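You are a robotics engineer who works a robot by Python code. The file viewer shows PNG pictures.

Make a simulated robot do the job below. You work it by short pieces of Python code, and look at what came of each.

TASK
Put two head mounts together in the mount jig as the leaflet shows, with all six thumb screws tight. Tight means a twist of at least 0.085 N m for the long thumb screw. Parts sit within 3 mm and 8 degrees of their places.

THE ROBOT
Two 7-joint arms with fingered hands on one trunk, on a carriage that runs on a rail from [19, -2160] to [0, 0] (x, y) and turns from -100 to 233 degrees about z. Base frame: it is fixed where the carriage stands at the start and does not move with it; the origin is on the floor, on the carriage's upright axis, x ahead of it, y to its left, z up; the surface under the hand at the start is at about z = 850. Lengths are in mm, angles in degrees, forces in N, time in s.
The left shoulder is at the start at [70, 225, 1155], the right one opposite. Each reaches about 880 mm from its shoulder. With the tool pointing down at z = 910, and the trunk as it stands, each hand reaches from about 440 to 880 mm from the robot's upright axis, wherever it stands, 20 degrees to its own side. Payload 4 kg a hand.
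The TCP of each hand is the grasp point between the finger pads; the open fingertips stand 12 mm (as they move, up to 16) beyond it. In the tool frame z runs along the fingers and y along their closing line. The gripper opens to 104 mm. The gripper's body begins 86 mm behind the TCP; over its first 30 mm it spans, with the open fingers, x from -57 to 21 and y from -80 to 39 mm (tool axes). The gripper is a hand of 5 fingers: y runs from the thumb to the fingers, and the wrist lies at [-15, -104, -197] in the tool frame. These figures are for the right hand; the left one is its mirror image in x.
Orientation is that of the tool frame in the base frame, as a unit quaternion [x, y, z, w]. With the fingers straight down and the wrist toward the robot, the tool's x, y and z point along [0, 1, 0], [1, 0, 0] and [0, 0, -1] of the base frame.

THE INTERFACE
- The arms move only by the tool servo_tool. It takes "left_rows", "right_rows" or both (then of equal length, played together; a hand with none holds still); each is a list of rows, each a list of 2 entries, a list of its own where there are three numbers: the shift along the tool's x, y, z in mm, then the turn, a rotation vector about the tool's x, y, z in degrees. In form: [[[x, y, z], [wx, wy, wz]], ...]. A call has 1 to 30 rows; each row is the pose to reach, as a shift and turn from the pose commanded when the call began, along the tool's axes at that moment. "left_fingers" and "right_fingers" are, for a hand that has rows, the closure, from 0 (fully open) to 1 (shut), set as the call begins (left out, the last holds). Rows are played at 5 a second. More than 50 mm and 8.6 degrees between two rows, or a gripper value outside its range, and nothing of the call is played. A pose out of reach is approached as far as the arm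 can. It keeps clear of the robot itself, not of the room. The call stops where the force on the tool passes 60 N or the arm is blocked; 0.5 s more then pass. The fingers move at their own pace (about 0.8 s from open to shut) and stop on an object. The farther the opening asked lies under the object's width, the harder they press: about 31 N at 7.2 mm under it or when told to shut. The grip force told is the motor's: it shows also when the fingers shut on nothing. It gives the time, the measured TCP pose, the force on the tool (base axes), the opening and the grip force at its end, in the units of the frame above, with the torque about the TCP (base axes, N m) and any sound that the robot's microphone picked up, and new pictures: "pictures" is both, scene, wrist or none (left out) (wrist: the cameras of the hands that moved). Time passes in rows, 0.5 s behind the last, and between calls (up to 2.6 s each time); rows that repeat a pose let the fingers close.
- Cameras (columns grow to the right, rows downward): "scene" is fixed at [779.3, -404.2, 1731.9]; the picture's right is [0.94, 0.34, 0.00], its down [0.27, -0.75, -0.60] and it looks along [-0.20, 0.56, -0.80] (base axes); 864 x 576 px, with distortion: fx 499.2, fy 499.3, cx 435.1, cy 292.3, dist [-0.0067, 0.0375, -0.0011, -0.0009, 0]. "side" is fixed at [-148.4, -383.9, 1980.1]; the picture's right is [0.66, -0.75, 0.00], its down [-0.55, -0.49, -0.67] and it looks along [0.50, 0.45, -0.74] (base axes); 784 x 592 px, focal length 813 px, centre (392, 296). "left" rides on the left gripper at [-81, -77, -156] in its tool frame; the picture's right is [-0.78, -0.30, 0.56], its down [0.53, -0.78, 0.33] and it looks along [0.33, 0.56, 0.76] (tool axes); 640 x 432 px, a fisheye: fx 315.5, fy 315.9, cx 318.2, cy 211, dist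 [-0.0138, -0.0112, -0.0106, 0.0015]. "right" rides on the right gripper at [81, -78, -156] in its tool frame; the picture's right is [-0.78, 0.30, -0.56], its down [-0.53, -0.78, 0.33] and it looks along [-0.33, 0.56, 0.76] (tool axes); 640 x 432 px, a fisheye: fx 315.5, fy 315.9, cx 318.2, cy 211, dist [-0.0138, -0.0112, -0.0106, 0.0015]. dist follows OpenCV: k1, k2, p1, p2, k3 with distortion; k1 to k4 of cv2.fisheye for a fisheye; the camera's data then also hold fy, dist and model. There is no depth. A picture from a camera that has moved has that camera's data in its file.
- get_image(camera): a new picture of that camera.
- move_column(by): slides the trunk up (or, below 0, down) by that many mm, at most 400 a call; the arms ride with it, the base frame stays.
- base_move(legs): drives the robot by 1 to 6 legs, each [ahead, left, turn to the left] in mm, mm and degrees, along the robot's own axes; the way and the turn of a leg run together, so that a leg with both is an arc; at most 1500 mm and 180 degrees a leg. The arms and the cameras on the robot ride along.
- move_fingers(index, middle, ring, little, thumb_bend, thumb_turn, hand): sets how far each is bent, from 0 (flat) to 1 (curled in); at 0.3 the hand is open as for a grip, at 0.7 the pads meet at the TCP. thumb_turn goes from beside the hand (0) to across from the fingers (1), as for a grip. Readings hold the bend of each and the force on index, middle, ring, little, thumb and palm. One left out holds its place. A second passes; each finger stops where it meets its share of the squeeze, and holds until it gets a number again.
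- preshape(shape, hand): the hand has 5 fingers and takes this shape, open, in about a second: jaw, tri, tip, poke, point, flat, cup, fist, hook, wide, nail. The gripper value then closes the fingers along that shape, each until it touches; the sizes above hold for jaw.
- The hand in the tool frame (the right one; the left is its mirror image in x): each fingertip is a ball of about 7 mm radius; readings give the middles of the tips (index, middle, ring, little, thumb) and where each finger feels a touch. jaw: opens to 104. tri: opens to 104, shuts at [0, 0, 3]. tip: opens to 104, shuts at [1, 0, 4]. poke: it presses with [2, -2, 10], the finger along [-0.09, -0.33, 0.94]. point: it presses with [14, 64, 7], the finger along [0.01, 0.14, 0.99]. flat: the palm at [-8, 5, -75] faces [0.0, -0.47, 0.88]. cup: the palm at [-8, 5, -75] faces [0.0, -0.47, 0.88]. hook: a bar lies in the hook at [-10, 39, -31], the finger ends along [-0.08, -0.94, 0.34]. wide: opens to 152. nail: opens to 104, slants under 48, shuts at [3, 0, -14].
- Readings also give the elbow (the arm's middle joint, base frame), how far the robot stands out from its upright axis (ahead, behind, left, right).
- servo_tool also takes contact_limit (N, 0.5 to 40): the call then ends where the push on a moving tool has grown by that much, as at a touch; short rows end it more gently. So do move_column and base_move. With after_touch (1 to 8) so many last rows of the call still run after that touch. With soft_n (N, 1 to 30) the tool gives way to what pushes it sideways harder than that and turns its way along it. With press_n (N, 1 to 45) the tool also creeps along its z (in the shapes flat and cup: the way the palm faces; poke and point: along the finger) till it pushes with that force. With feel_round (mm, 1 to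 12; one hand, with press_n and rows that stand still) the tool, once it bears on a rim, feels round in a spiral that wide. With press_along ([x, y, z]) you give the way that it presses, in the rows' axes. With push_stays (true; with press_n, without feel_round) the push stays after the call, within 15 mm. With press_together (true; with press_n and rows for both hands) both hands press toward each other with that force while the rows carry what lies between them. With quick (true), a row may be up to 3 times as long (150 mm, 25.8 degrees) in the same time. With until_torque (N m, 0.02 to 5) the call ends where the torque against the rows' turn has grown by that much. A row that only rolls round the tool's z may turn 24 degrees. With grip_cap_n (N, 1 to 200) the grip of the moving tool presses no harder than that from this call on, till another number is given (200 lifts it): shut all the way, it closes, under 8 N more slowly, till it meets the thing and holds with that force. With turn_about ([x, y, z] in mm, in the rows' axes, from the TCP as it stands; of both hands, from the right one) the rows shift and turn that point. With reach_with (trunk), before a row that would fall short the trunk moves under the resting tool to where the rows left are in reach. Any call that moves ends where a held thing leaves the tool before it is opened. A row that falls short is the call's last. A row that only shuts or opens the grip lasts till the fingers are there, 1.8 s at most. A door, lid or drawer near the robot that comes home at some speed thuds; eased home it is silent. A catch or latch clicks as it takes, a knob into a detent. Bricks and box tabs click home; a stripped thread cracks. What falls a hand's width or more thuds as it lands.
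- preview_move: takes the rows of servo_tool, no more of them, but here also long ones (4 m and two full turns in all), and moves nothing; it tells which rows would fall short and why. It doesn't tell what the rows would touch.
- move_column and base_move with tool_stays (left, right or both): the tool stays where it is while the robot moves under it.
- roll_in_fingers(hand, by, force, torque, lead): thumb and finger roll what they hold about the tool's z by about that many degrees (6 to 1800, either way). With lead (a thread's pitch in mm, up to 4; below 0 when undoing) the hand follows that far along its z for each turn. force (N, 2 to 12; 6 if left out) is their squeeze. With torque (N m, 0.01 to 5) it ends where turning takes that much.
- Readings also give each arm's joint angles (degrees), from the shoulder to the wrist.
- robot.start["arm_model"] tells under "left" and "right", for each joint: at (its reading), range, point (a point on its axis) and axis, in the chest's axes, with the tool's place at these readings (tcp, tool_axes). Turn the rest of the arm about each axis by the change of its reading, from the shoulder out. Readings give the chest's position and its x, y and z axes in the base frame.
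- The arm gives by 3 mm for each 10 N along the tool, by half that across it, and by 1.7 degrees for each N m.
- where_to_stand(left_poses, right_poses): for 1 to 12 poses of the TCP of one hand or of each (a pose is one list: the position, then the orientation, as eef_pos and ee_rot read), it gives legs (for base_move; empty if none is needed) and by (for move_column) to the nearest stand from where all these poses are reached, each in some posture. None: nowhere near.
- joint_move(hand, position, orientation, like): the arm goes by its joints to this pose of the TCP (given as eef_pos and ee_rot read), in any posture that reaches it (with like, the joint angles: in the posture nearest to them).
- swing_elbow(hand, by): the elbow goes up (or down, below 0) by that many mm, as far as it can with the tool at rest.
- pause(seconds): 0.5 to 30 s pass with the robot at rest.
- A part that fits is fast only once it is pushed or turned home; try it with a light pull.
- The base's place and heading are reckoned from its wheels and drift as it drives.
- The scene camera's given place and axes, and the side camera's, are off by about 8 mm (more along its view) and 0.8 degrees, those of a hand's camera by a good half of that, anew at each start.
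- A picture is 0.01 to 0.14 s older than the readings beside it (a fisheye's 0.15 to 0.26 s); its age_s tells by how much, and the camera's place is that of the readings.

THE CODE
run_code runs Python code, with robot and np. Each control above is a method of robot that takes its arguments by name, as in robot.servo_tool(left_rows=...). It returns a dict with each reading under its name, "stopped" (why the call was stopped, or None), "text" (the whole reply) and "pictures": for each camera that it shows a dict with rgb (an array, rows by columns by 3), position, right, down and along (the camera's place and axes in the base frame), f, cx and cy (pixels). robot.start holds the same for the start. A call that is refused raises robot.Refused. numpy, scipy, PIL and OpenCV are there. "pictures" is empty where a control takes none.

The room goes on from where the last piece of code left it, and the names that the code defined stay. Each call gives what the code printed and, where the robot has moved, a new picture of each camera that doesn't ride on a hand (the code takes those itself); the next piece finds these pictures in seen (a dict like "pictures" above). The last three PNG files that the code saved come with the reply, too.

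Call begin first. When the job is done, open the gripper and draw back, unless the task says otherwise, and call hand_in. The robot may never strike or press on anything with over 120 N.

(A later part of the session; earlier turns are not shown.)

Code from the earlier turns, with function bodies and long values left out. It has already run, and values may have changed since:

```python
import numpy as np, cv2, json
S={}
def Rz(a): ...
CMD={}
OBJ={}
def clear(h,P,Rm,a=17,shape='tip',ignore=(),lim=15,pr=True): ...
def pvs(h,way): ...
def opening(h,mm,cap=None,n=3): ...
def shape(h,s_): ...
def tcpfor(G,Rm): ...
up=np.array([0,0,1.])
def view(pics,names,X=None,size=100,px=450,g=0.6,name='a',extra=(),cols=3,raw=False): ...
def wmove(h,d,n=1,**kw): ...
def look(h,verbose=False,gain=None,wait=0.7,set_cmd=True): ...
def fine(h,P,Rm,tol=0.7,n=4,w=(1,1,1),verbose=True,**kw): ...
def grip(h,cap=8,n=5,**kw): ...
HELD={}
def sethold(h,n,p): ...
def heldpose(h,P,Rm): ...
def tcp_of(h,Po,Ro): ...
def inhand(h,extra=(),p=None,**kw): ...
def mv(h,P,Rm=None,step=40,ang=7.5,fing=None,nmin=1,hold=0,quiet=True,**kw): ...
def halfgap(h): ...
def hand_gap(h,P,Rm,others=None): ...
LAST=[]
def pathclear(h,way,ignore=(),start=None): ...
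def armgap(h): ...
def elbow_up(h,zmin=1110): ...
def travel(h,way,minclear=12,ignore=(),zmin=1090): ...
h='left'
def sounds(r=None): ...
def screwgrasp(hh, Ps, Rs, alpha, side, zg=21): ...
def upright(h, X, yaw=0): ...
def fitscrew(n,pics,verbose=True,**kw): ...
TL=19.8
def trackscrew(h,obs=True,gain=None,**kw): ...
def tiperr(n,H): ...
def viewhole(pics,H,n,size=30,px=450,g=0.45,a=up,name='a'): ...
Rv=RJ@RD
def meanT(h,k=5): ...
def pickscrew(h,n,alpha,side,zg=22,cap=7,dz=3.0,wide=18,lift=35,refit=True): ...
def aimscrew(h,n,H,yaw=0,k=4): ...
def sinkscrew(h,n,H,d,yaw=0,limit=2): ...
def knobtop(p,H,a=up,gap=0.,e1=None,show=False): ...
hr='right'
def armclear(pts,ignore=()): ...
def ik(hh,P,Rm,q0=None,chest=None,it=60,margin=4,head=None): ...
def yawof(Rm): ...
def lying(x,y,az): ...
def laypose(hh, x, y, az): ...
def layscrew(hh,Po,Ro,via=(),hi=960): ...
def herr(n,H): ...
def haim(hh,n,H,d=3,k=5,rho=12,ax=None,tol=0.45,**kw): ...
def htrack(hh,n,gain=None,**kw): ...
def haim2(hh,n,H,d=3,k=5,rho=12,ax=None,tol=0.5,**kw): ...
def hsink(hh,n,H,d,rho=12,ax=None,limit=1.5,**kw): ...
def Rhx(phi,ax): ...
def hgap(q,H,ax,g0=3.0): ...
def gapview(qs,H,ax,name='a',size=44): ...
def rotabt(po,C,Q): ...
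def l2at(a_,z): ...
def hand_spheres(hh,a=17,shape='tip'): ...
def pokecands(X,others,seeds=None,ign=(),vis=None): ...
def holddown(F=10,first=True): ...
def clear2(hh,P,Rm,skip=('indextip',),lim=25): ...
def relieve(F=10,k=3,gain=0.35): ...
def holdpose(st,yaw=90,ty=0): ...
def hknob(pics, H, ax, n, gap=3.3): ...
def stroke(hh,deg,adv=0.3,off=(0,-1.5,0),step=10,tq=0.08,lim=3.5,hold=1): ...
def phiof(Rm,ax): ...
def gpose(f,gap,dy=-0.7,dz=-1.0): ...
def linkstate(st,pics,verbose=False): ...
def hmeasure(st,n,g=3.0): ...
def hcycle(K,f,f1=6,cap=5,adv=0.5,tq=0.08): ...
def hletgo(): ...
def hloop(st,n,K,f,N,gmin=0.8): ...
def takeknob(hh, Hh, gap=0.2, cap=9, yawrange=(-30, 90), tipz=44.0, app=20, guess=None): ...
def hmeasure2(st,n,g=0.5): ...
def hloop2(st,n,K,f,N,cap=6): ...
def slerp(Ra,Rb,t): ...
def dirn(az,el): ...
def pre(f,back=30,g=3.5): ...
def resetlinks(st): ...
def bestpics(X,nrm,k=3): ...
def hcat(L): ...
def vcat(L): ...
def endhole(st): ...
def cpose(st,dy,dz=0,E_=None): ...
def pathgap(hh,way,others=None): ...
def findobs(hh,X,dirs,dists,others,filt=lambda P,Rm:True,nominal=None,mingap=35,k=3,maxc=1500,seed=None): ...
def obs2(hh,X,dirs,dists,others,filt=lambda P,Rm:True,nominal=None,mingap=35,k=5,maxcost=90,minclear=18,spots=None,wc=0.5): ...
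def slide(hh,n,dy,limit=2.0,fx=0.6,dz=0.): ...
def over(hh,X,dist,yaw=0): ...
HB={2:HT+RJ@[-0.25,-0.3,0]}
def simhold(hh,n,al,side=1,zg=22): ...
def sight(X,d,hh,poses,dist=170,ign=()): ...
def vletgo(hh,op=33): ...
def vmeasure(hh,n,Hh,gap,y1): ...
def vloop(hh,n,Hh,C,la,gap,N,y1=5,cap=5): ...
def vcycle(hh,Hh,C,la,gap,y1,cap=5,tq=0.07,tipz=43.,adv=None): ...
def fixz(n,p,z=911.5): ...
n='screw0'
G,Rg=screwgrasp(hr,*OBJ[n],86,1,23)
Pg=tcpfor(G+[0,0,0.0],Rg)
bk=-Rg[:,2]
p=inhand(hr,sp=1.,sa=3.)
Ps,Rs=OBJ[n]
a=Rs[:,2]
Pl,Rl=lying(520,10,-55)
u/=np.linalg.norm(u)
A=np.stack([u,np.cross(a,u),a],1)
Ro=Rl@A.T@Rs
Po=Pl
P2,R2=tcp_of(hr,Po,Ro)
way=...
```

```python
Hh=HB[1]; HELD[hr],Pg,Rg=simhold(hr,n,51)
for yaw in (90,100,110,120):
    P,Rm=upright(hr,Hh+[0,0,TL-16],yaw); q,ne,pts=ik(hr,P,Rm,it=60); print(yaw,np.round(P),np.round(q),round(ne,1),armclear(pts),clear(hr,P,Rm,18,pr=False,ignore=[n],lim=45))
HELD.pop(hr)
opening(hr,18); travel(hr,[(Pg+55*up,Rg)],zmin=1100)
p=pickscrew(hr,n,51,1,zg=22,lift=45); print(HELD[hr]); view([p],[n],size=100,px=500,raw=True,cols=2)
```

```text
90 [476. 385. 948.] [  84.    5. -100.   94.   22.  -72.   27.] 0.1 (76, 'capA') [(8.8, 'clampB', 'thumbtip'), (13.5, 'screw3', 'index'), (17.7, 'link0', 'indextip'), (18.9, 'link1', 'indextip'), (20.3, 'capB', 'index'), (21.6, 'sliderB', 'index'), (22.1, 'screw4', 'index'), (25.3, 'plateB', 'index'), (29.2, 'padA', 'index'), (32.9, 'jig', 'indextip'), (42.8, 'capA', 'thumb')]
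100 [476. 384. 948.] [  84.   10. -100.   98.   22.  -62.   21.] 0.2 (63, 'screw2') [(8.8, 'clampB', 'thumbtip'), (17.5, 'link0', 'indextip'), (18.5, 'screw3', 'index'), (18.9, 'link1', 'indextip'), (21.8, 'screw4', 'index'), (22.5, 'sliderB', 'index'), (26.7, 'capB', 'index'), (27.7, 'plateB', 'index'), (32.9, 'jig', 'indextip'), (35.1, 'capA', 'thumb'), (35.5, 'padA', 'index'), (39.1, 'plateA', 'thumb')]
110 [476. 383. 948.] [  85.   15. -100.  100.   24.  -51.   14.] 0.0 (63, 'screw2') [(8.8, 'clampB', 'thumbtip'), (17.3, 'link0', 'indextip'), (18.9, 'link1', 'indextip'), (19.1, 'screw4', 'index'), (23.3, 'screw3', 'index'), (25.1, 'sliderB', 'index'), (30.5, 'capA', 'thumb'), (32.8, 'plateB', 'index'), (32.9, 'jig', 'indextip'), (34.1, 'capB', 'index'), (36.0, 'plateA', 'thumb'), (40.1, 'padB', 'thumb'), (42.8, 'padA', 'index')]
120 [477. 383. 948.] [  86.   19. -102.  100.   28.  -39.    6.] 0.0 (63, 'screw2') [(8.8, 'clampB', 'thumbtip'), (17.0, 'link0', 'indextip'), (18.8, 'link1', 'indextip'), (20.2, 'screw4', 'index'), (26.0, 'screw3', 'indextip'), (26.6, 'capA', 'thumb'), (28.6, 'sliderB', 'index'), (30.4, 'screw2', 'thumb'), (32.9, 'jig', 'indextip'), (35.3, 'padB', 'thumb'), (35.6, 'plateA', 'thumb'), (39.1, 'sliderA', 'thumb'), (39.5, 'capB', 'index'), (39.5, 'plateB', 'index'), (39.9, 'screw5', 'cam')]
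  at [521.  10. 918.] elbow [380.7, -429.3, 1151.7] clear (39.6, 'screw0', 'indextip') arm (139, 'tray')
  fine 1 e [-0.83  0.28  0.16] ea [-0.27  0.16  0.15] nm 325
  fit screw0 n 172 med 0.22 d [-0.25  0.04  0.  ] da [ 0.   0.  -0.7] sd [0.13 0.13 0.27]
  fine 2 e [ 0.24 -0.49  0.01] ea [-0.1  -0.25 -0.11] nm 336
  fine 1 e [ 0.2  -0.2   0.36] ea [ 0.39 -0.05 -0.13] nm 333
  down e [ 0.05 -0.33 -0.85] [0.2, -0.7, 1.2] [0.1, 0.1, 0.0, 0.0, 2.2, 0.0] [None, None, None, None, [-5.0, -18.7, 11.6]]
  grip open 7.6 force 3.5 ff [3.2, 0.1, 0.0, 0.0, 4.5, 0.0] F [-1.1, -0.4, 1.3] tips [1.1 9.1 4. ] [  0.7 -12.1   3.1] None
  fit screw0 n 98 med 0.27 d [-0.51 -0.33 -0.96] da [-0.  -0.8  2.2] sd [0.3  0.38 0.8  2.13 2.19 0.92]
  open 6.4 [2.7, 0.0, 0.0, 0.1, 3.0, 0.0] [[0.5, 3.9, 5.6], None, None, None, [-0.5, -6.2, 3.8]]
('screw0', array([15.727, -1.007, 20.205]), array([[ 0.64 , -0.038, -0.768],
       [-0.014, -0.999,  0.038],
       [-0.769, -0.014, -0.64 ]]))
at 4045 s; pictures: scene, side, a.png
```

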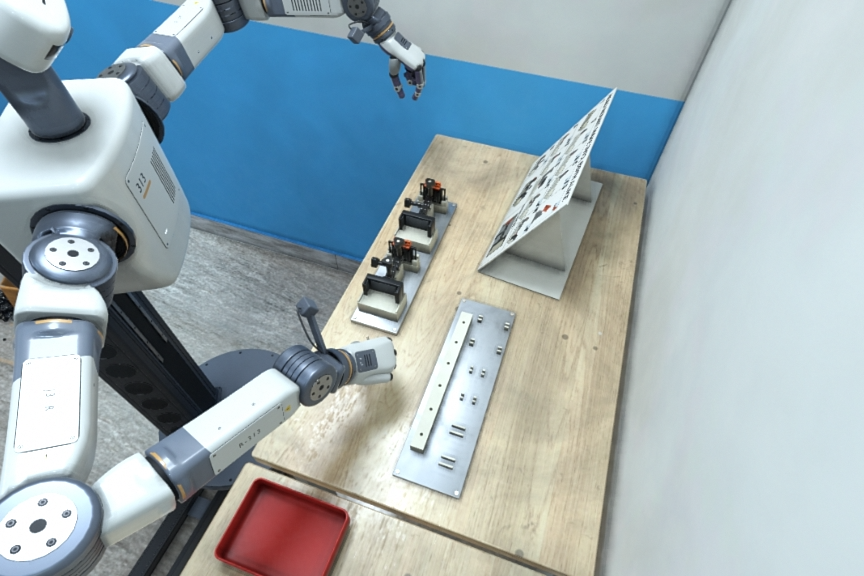

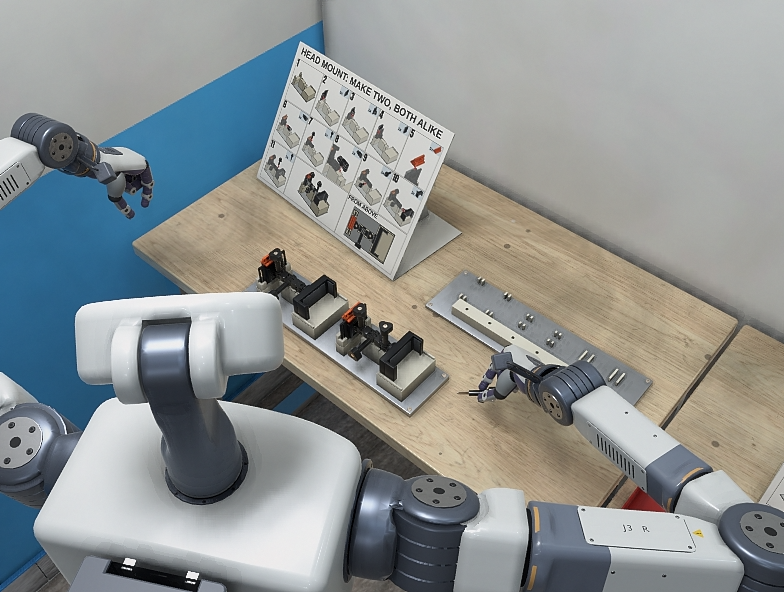

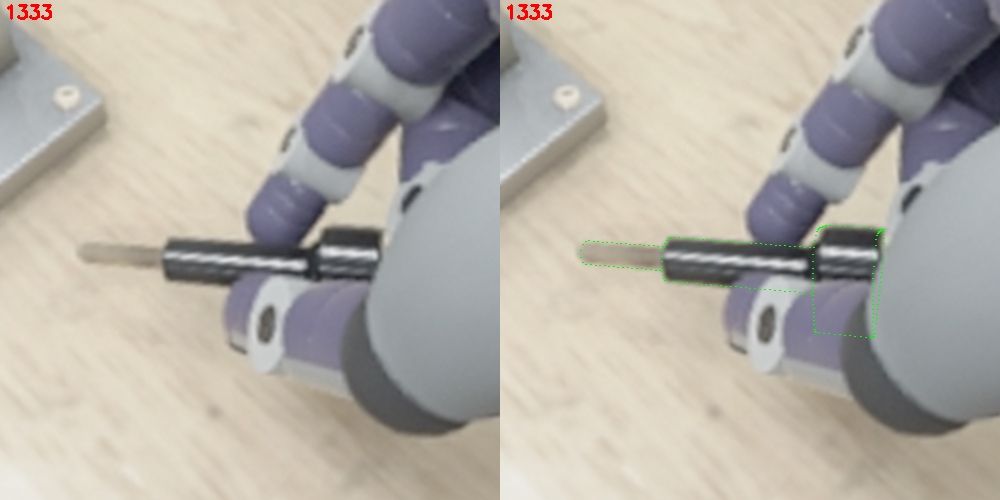

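```python
YAW=98
Ph,Rh_=upright(hr,Hh+[0,0,TL+25],YAW); P0,R0_=CMD[hr]
way=[(P0*[1,1,0]+[0,0,1020],R0_),(np.array([540,180,1060.]),slerp(R0_,Rh_,0.6)),(Ph*[1,1,0]+[0,0,1050],Rh_),(Ph,Rh_)]
print(pvs(hr,way+[upright(hr,Hh+[0,0,TL-15],YAW)]),pathclear(hr,way),pathgap(hr,way))
travel(hr,way,zmin=1120); print(S['right_joint angles'],S['right_finger forces'])
p=look(hr,gain=1); print(p['nm']); OBJ[n]=heldpose(hr,p['Pt'],p['Rt']); view([p],[n,'link1','clampB'],X=Hh+[0,0,25],size=130,px=500,raw=True,cols=2)
others=[upright(hr,Hh+[0,0,TL+d],YAW) for d in (25,0,-15)]
c=obs2(h,Hh+[0,0,12],[dirn(az,el) for az in(-130,-140,-148) for el in (22,29)],[175,190,205,220],others,nominal=Rz(-40)@Rv,k=6,mingap=55,minclear=25,spots=[(a,b) for a in(60,120,170) for b in(-110,-70,-30)])
```

```text
ok (23.7, 'screw3', 'index', [476.0, 385.0, 989.0]) 172.04964807322122
  at [476. 385. 989.] elbow [485.8, -35.0, 1150.5] clear (23.7, 'screw3', 'index') arm (106, 'screw2')
[85.6, 10.6, -94.0, 99.3, 25.3, -66.0, 19.1] [2.4, 0.0, 0.1, 0.1, 2.5, 0.0]
160
0 175 (170, -110) [552. 498. 912.] cam [-0.56  0.67  0.48] z [ 0.39 -0.19 -0.9 ] y [ 0.76 -0.49  0.43] gap 62 [ 72.  37. -78.  57. 135. -43. -73.] path (28.6, 'jig') 63
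1 175 (170, -110) [566. 489. 942.] cam [-0.56  0.67  0.48] z [ 0.52 -0.12 -0.84] y [ 0.6  -0.65  0.46] gap 62 [ 72.  37. -75.  59. 135. -43. -87.] path (26.2, 'jig') 64
2 175 (170, -110) [579. 477. 940.] cam [-0.46  0.74  0.48] z [ 0.5  -0.19 -0.85] y [ 0.52 -0.72  0.46] gap 72 [ 73.  30. -74.  47. 138. -55. -94.] path (27.9, 'capB') 72
3 175 (170, -110) [561. 494. 924.] cam [-0.6   0.71  0.37] z [ 0.53 -0.23 -0.82] y [ 0.64 -0.53  0.56] gap 70 [ 67.  36. -70.  56. 141. -44. -88.] path (26.2, 'jig') 77
4 175 (170, -110) [543. 504. 931.] cam [-0.71  0.6   0.37] z [ 0.58 -0.11 -0.8 ] y [ 0.69 -0.45  0.56] gap 58 [ 64.  44. -69.  70. 134. -30. -79.] path (29.4, 'plateB') 68
5 175 (170, -110) [580. 476. 943.] cam [-0.49  0.79  0.37] z [ 0.57 -0.27 -0.77] y [ 0.45 -0.69  0.57] gap 73 [  69.   29.  -68.   44.  143.  -57. -102.] path (27.0, 'jig') 73
at 4054 s; pictures: scene, side, a.png
```

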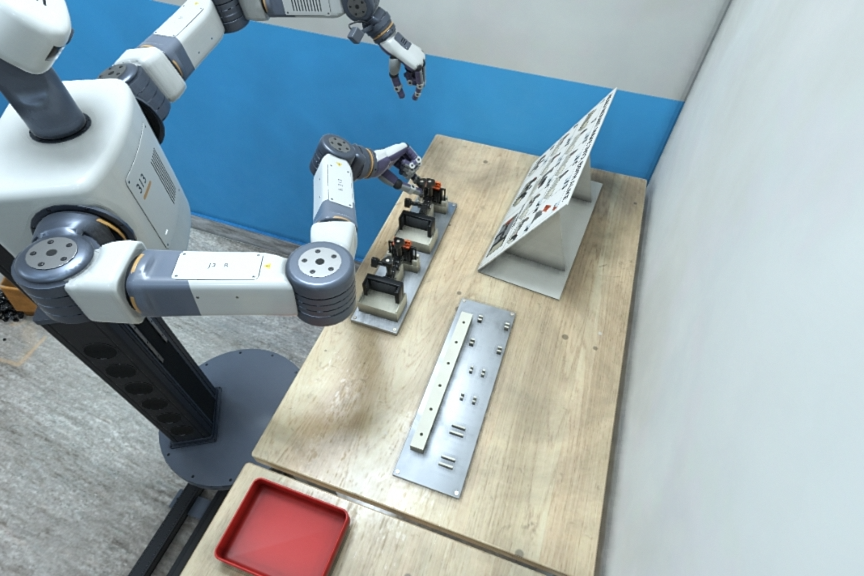

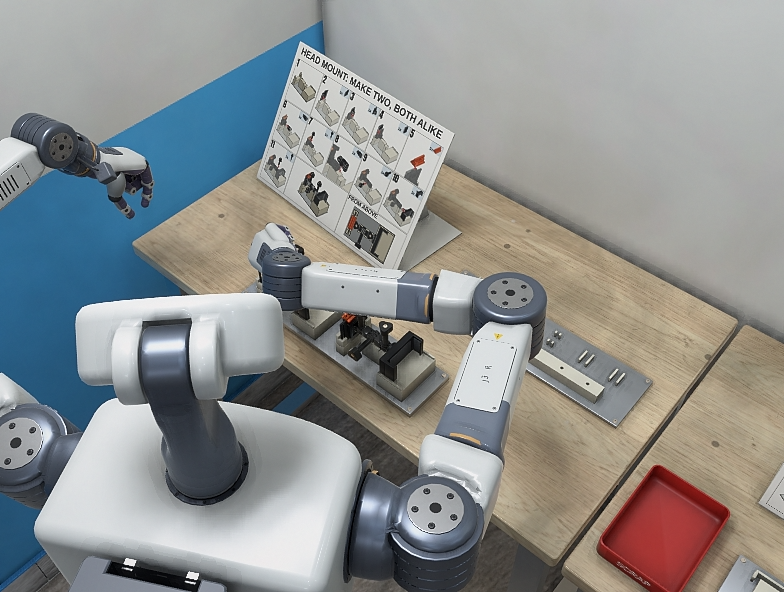

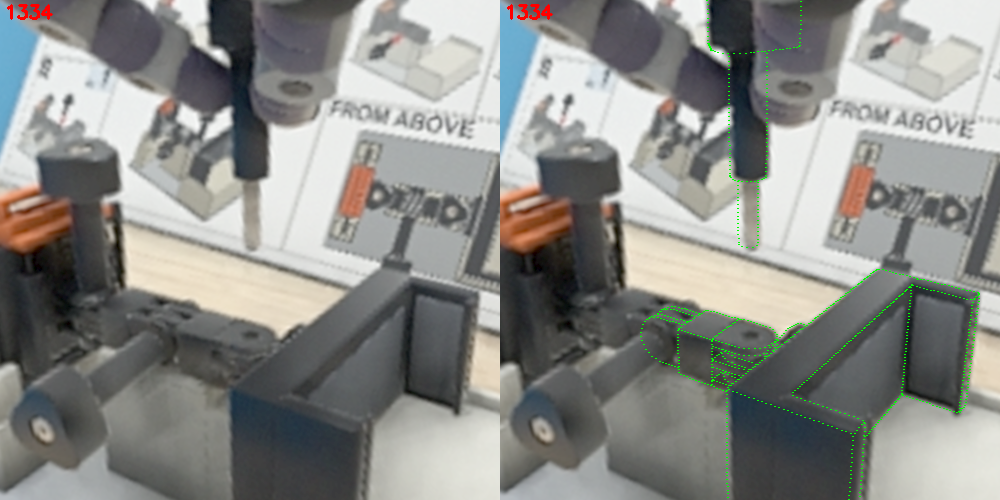

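```python
P,Rm=c[1]; way=[(np.array([500,590,1040.]),slerp(CMD[h][1],Rm,0.7)),(P+[0,15,60],Rm),(P,Rm)]; print(pathgap(h,way))
travel(h,way,zmin=1100); look(h,gain=1); print(S['left_joint angles'])
Ph,Rh_=upright(hr,Hh+[0,0,TL+11],YAW); mv(hr,Ph,Rh_,step=5)
trackscrew(hr,gain=1,rng=3.5,sl=5); trackscrew(hr,rng=2,sl=3); trackscrew(hr,rng=2,sl=3); print(tiperr(n,Hh),[p['nm'] for p in LAST])
Ph,Rh_=upright(hr,Hh+[0,0,TL+8],YAW); mv(hr,Ph,Rh_,step=4,ang=3,nmin=3); trackscrew(hr,rng=2,sl=3); print(tiperr(n,Hh)); viewhole(LAST,Hh,n,size=60,px=450)
```

```text
63.67416991547735
  at [566. 489. 942.] elbow [98.5, 530.6, 1122.4] clear (26.2, 'jig', 'thumb') arm (68, 'capB')
[77.3, 36.8, -87.3, 58.5, 149.0, -39.8, -93.4]
  screwfit [(np.float64(-0.7), np.float64(0.8)), (np.float64(-1.05), np.float64(2.0))] dz [0.5 0.8] d [-0.41 -1.09  0.65] axis [0.02  0.029 0.999]
  screwfit [(np.float64(0.0), np.float64(-0.2)), (np.float64(0.15), np.float64(0.8))] dz [-0.2 -0.1] d [ 0.12  0.08 -0.15] axis [0.033 0.033 0.999]
  screwfit [(np.float64(0.0), np.float64(0.2)), (np.float64(-0.05), np.float64(-0.5))] dz [-0.   0.1] d [-0.04 -0.03  0.05] axis [0.024 0.032 0.999]
[-0.11 -1.1  11.22] [149, 268]
  screwfit [(np.float64(-0.3), np.float64(-0.5)), (np.float64(-0.65), np.float64(0.0))] dz [-0.2  0.3] d [-0.36 -0.59  0.05] axis [ 0.008 -0.009  1.   ]
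[-0.07 -1.23  7.72]
at 4066 s; pictures: scene, side, a.png
```

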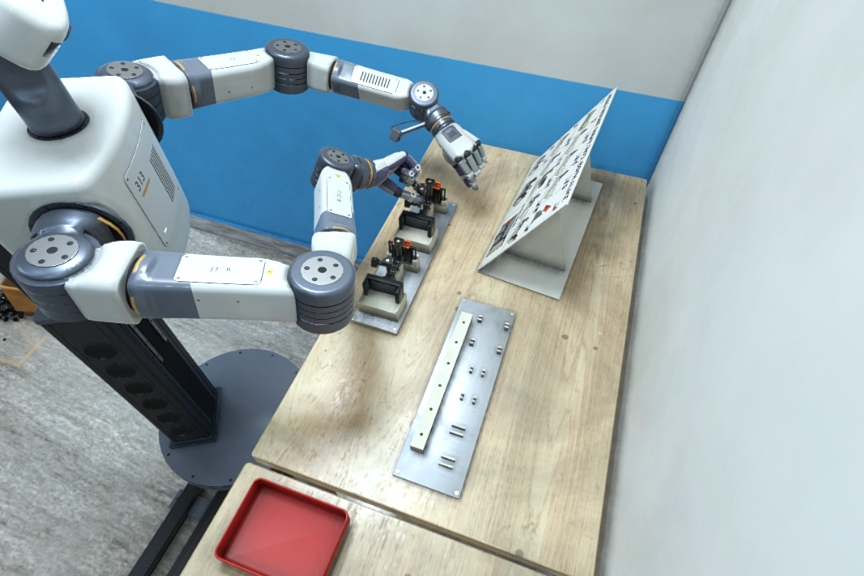

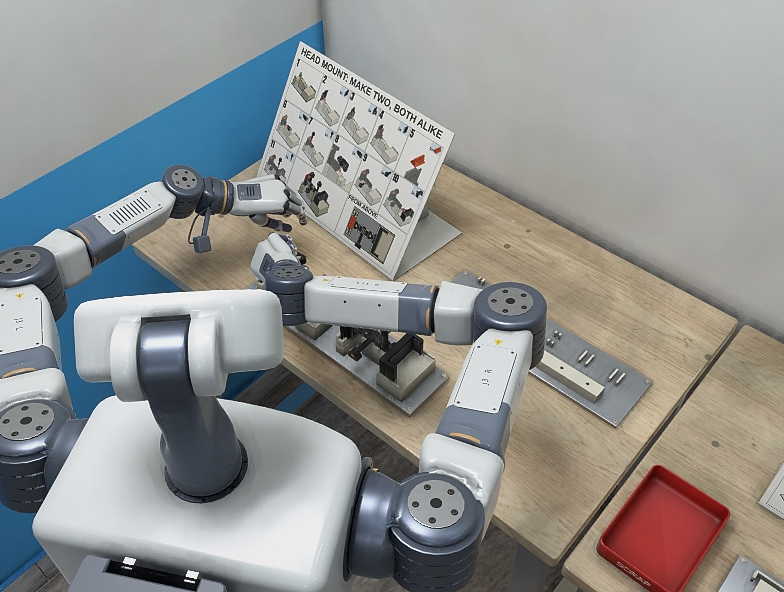

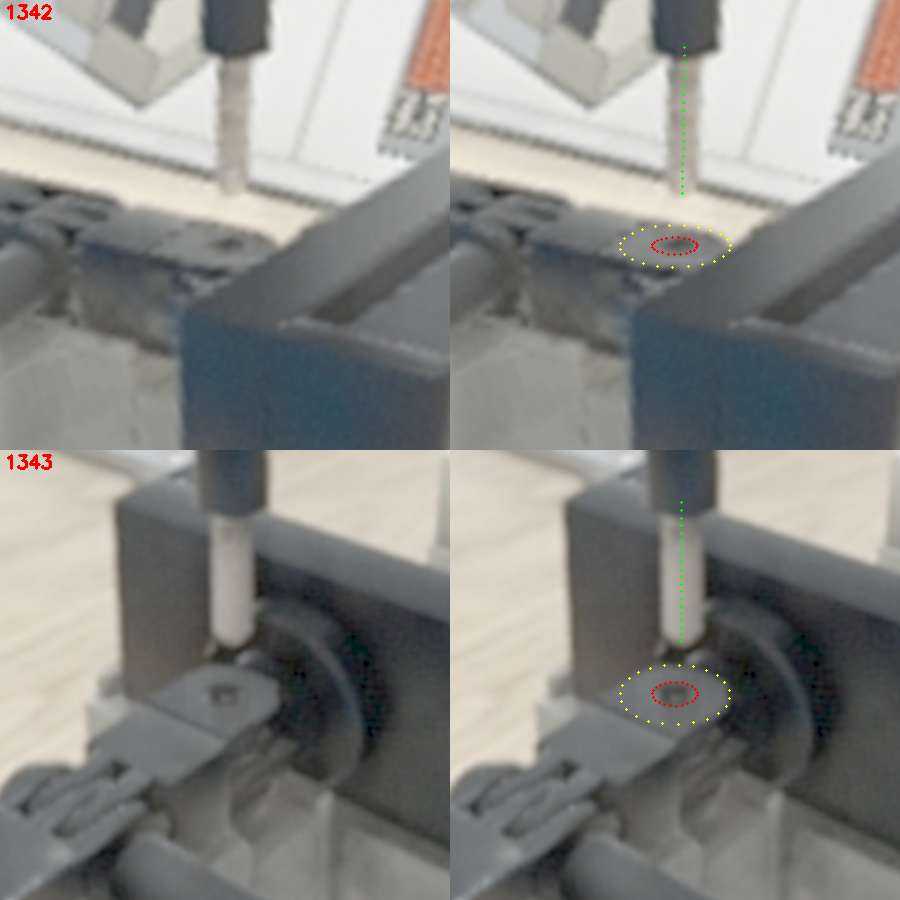

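```python
aimscrew(hr,n,Hh,YAW,k=5); trackscrew(hr,rng=1.5,sl=2); e=tiperr(n,Hh); print(e); ims=[LAST[1]]
if np.abs(e[:2]).max()<0.65:
    p=sinkscrew(hr,n,Hh,5,YAW); q=look(h,wait=0.5); ims.append(q)
    if tiperr(n,Hh)[2]<-3.5:
        p=sinkscrew(hr,n,Hh,13,YAW); q=look(h,wait=0.5); ims.append(q)
print(meanT(hr,4)); view(ims,[],X=Hh+[0,0,10],size=70,px=500,raw=True,cols=3)
```

```text
screwfit [(np.float64(0.9), np.float64(-1.8)), (np.float64(-0.05), np.float64(-3.0))] dz [0.3 0.2] d [-0.6   0.67  0.25] axis [-0.029 -0.055  0.998]
[0.41 1.2  3.27] [2.4, 0.0, 0.0, 0.1, 2.8, 0.0]
  screwfit [(np.float64(0.05), np.float64(0.0)), (np.float64(0.45), np.float64(0.5))] dz [-0.2 -0.6] d [ 0.34  0.28 -0.4 ] axis [0.009 0.004 1.   ]
[0.31 0.09 2.76] [2.4, 0.0, 0.0, 0.0, 2.7, 0.1]
  screwfit [(np.float64(-0.05), np.float64(0.0)), (np.float64(-0.15), np.float64(0.0))] dz [ 0.3 -0. ] d [-0.09 -0.12  0.15] axis [0.008 0.003 1.   ]
[ 0.39 -0.    2.7 ]
[ 0.12  0.08 -4.95] [0.3, 0.4, 0.6] [2.8, 0.1, 0.0, 0.0, 2.8, 0.0]
[ -0.2    0.3  -13.11] [-0.4, -0.7, 0.1] [2.6, 0.1, 0.1, 0.0, 2.5, 0.0]
(array([-0.005, -0.018,  0.005]), array([ 0.175,  0.075, -0.25 ]))
at 4080 s; pictures: scene, side, a.png
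```

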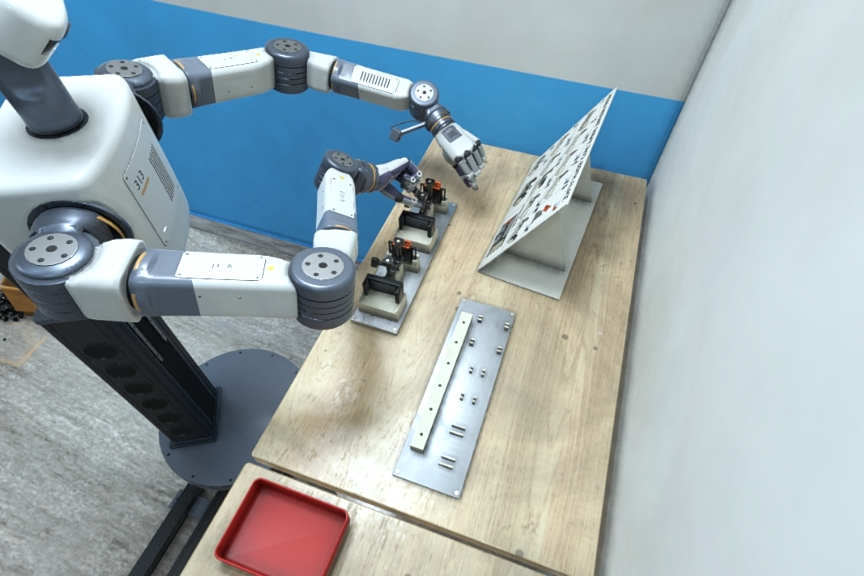

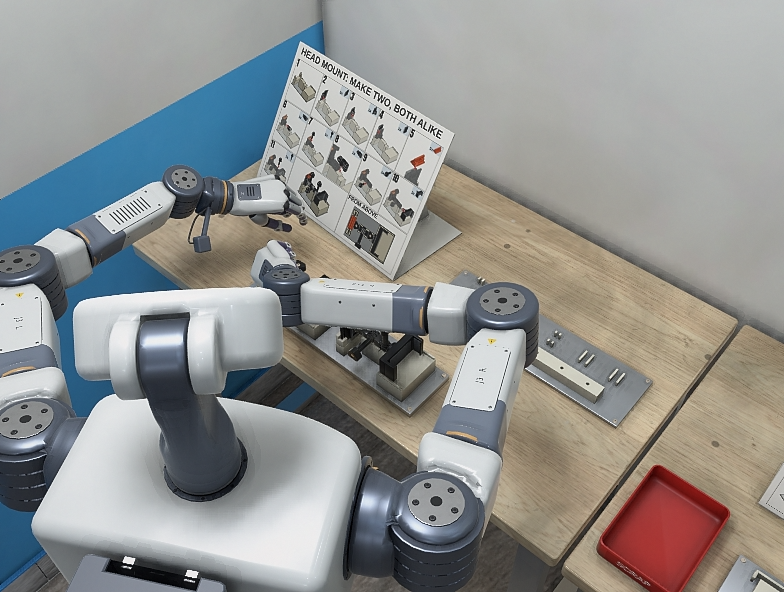

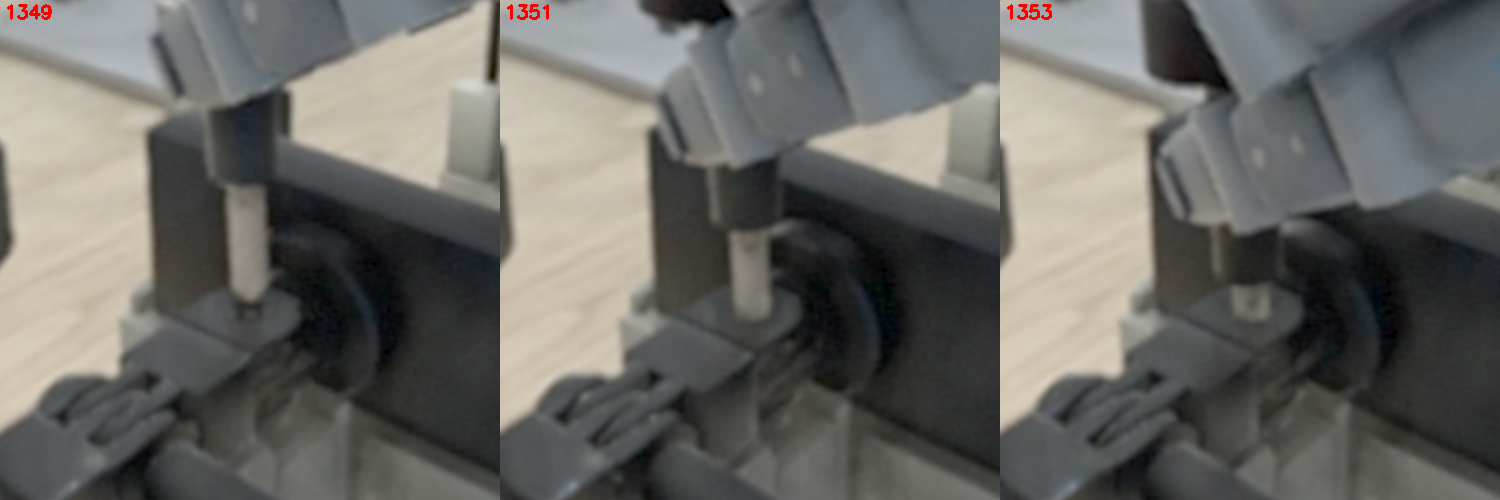

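```python
p=sinkscrew(hr,n,Hh,15.3,YAW,limit=1.8)
P0,R0_=CMD[hr]; b=-R0_[:,2]*[1,1,0]; b/=np.linalg.norm(b)
wmove(hr,[0,0,0.2],2); r=opening(hr,10,n=3); r=opening(hr,26,n=3); print(S['right_finger forces'],sounds(r)); HELD.pop(hr)
r=mv(hr,CMD[hr][0]+b*18,step=3,contact_limit=2); r=wmove(hr,b*20+up*15,3); print(sounds(r))
p=look(hr,gain=1); q=look(h,wait=0.5); OBJ[n]=(Hh+[0,0,4],OBJ[n][1]); fitscrew(n,[p,q],rng=2,sl=4); print(OBJ[n][0]-Hh)
view([q],[n],X=Hh+[0,0,20],size=80,px=480,raw=True,cols=4)
wmove(h,[-4,24,6],3); look(h,gain=1); print(clear(h,*CMD[h],halfgap(h),pr=False,lim=30),armgap(h),[round(hand_gap(hr,Hh+[0,0,45],Rz(y_)@Rv)) for y_ in(0,40,80,120,135)])
P0,R0_=CMD[hr]; Rt_=Rz(80)@Rv
way=[(P0+[8,0,30],slerp(R0_,Rt_,0.15)),(P0+[25,0,70],slerp(R0_,Rt_,0.6)),(Hh+[0,-10,110],Rt_)]
print(pvs(hr,way),pathclear(hr,way),pathgap(hr,way))
seq=[(Hh+[0,0,62],Rz(y_)@Rv) for y_ in (100,135)]+[(Hh+[0,0,46],Rz(y_)@Rv) for y_ in (135,100,70,40,10,-10)]
print(pvs(hr,way+seq))
for yaw in range(-20,141,20):
    Rm=Rz(yaw)@Rv; P=Hh+[0,0,45]; q_,ne,pts=ik(hr,P,Rm,it=60); print(yaw,np.round(q_),round(ne,1),armclear(pts))
```

```text
[ -0.09   0.38 -15.08] [-0.4, -1.0, -0.3] [1.6, 0.1, 0.0, 0.0, 1.6, 0.0]
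[0.1, 0.0, 0.1, 0.0, 0.1, 0.0] []
[]
  screwfit [(np.float64(-0.65), np.float64(2.0)), (np.float64(1.3), np.float64(0.8))] dz [-0.6 -0. ] d [ 1.58  0.14 -0.3 ] axis [-0.012  0.033  0.999]
[1.581 0.137 3.702]
[] (87, 'capB') [65, 68, 65, 46, 44]
ok (18.2, 'screw0', 'indextip', [447.0, 380.0, 993.0]) 73.4593872592418
ok
-20 [  81.  -15.  -79.   54.   41. -110.  109.] 0.0 (102, 'screw1')
0 [  68.  -11.  -62.   68.   17. -109.   84.] 0.0 (62, 'screw1')
20 [ 70.  -4. -66.  77.  26. -99.  72.] 0.0 (65, 'screw1')
40 [ 72.   3. -69.  81.  36. -86.  57.] 0.0 (84, 'clampA')
60 [ 75.   8. -72.  82.  50. -73.  39.] 0.1 (99, 'screw1')
80 [ 79.  11. -77.  78.  68. -62.  15.] 0.5 (115, 'screw1')
100 [ 85.  10. -85.  70.  92. -56. -15.] 0.0 (129, 'screw1')
120 [ 89.   6. -93.  57. 117. -60. -48.] 0.0 (134, 'screw0')
140 [ 90.  -3. -96.  39. 131. -75. -76.] 0.0 (134, 'screw0')
at 4089 s; pictures: scene, side, a.png
```

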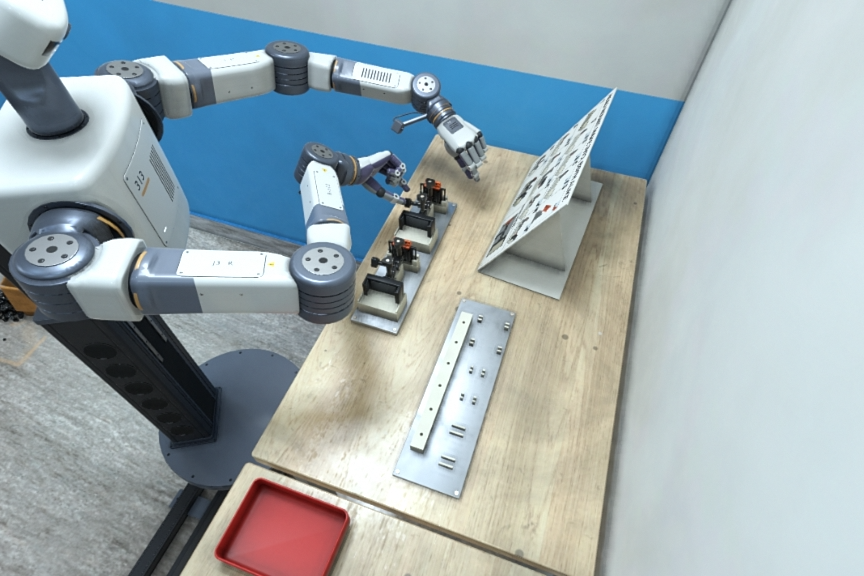

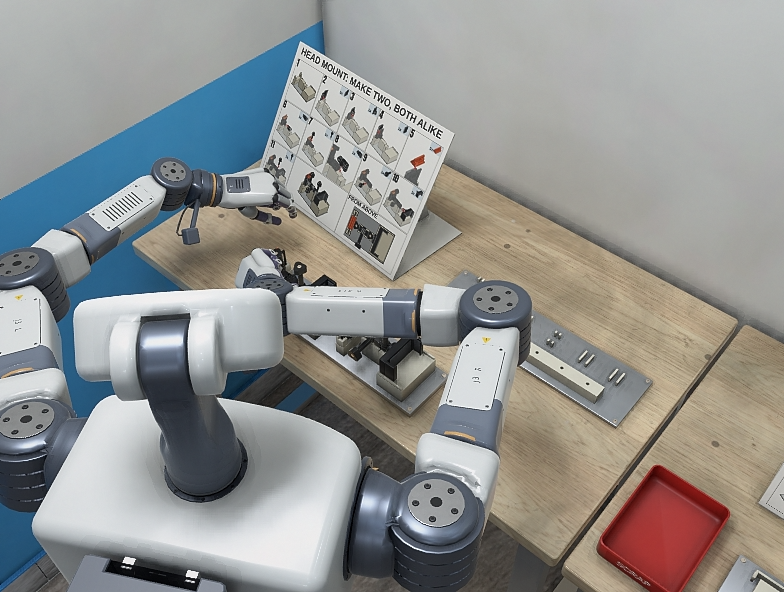

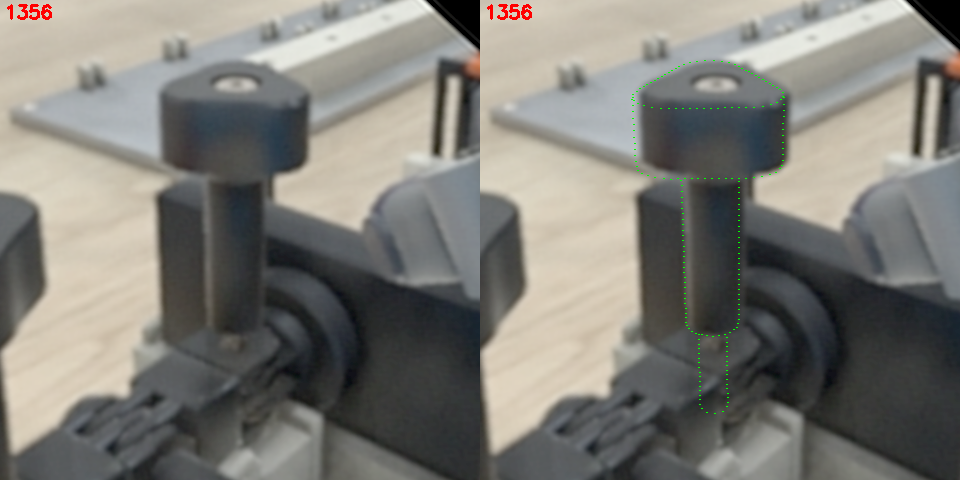

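```python
travel(hr,way,zmin=1150); shape(hr,'tri'); opening(hr,33)
for y_ in (130,70,10,70): mv(hr,Hh+[0,0,72],Rz(y_)@Rv,ang=8); print(y_,S['right_joint angles'],S['right_elbow'],armgap(hr))
p=look(hr,gain=1); Kc,la=knobtop(p,Hh,gap=3.7); q=look(h,wait=0.5); print(Kc-Hh,la)
OBJ[n]=(Hh+[0,0,3.7],Rz(la)); view([p,q],[n],X=Hh+[0,0,30],size=90,px=450,raw=True,cols=4)
```

```text
at [ 482.  375. 1029.] elbow [488.1, -42.2, 1158.8] clear (18.2, 'screw0', 'indextip') arm (144, 'screw1')
130 [81.5, 0.8, -68.6, 49.3, 100.3, -79.3, -56.8] [458.9, 17.4, 1136.4] (99, 'screw1')
70 [85.5, 11.0, -82.8, 80.2, 66.6, -62.7, 30.9] [486.2, -34.3, 1160.4] (140, 'screw1')
10 [88.1, -3.4, -86.8, 72.6, 50.2, -95.0, 92.1] [445.5, 37.4, 1176.0] (139, 'screw1')
70 [85.1, 11.2, -82.9, 80.8, 65.8, -62.7, 31.4] [487.3, -35.4, 1163.5] (142, 'screw1')
  knobtop centre [ 0.4 -0.8] lobe 61.0 r0 10.2 sc 0.144
[ 0.407 -0.797 46.9  ] 61.0
at 4106 s; pictures: scene, side, a.png
```

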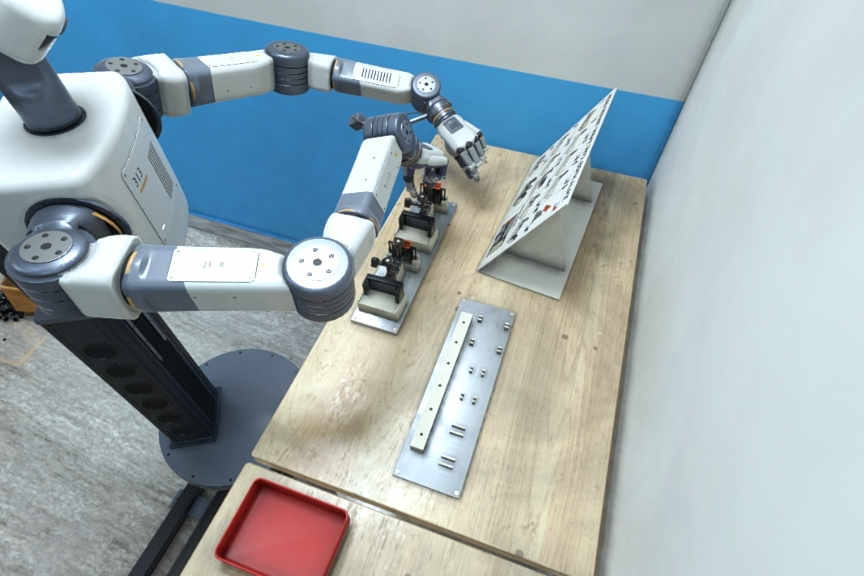

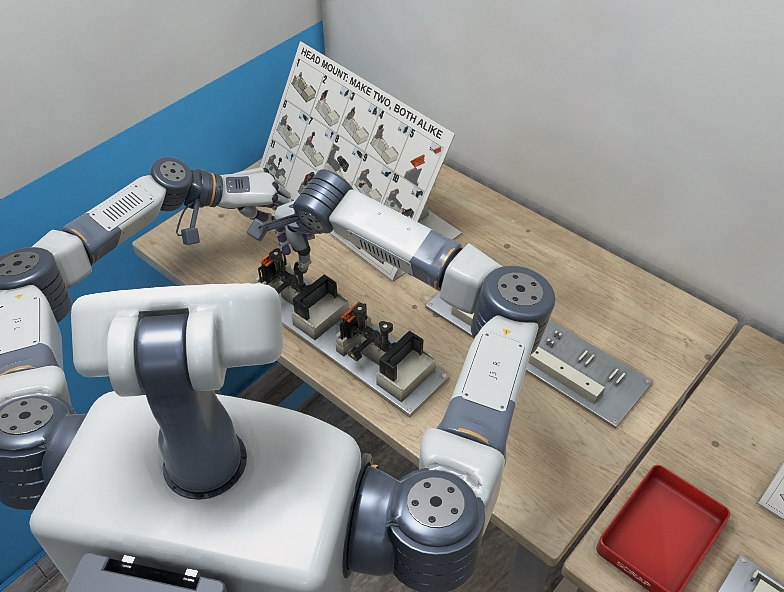

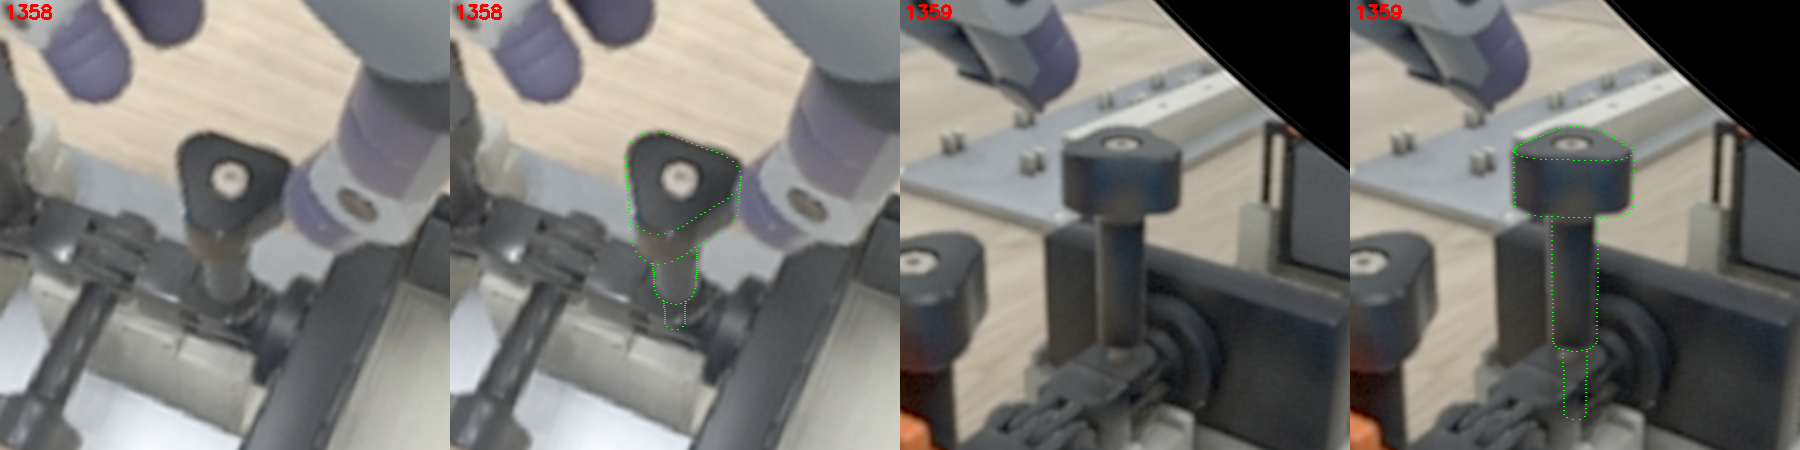

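```python
def vloop(hh,n,Hh,C,la,gap,N,y1=5,cap=5):
    qs=[]
    for i in range(N):
        elbow_up(hh,1140)
        o=vcycle(hh,Hh,C,la,gap,y1,cap=cap)
        if o is None: print('ABORT'); return C,la,gap,'abort',qs
        if o[1]['stopped'] or o[2]>0.06: print('RESIST at yaw %.0f'%yawof(CMD[hh][1])); return C,la,gap,'resist',qs
        vletgo(hh); C,la,gap=vmeasure(hh,n,Hh,max(gap-0.25,0),y1); qs.append(LAST[1]); gap=max(gap,0)
        if armgap(hh)[0]<50: print('arm near',armgap(hh)); break
    return C,la,gap,'free',qs
q0=q; C,la,gap,res,qs=vloop(hr,n,Hh,(Kc+Hh)/2,la,3.7,5); print(res,armgap(hr))
view([q0]+qs[::2],[],X=Hh+[0,0,15],size=70,px=420,raw=True,cols=4)
```

```text
fine 2 e [-0.51  0.67 -0.08] ea [-0.3  -0.07  0.09] nm 458
  grip e [-0.4 -0.1  0.5] 444 F [-0.1  0.  -0.4] tips [[8.9, 12.7], [-8.8, 14.1], [0.5, -17.1]] [1.2, 2.6, 0.0, 0.0, 3.7, 0.1]
  turned 56 twist 0.003 F [-0.1 -0.4 -0.2] tips [[8.9, 12.7], [-8.8, 14.1], [0.9, -15.8]] []
  knobtop centre [-0.4 -1.2] lobe 15.0 r0 10.2 sc 0.110
   gap 3.4 knob [ 0.4 -1.6 43.4] next yaw 135.0
  fine 1 e [ 0.15  0.63 -0.45] ea [-0.09 -0.03  0.04] nm 297
  grip e [-0.3 -0.2 -0. ] 267 F [ 0.8 -0.3  0.3] tips [[8.8, 13.2], [-8.5, 14.8], [0.2, -14.8]] [2.4, 4.0, 0.0, 0.0, 5.1, 0.0]
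  turned 130 twist 0.003 F [-0.   0.4 -0.1] tips [[9.4, 13.9], [-8.5, 14.8], [0.2, -14.8]] []
  knobtop centre [ 0.2 -1.2] lobe 11.0 r0 10.2 sc 0.122
   gap 3.5 knob [ 0.5 -0.8 43.5] next yaw 131.0
  fine 2 e [-0.41  0.01  0.39] ea [-0.39 -0.08 -0.14] nm 257
  grip e [0.6 0.4 0.2] 248 F [0.6 0.1 0.2] tips [[9.4, 14.3], [-8.8, 15.1], [0.1, -15.6]] [1.8, 1.7, 0.0, 0.0, 3.4, 0.0]
  turned 126 twist 0.017 F [-0.3 -0.1  0.4] tips [[9.4, 14.3], [-9.0, 14.3], [0.1, -15.6]] []
  knobtop centre [ 1.  -0.4] lobe 7.0 r0 10.2 sc 0.123
   gap 3.1 knob [ 1.4 -0.3 43.1] next yaw 127.0
  fine 2 e [ 0.12 -0.04  0.16] ea [-0.1   0.11 -0.12] nm 248
  grip e [0.6 0.2 0.1] 239 F [ 0.1  0.1 -0. ] tips [[9.6, 13.1], [-8.6, 12.8], [-0.3, -15.7]] [2.9, 2.7, 0.0, 0.0, 4.9, 0.1]
  turned 122 twist 0.007 F [-0.7 -0.1 -0.4] tips [[9.6, 13.1], [-8.6, 12.8], [-0.3, -15.7]] []
  knobtop centre [ 1.  -0.4] lobe 10.0 r0 10.2 sc 0.119
   gap 2.8 knob [ 1.5 -0.3 42.8] next yaw 130.0
  fine 2 e [ 0.43  0.97 -0.66] ea [-0.01  0.02 -0.05] nm 261
  grip e [ 0.9 -0.8 -0.1] 254 F [-0.2  0.2  0.2] tips [[8.5, 14.0], [-7.8, 14.6], [0.2, -15.4]] [2.5, 3.3, 0.1, 0.0, 4.7, 0.1]
  turned 125 twist 0.010 F [-1.  -0.4 -0.1] tips [[8.5, 14.0], [-7.8, 14.6], [0.2, -15.4]] []
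  knobtop centre [ 0.4 -0.4] lobe 9.0 r0 10.2 sc 0.114
   gap 2.6 knob [ 0.9 -0.2 42.6] next yaw 129.0
free (132, 'screw1')
at 4213 s; pictures: scene, side, a.png
```

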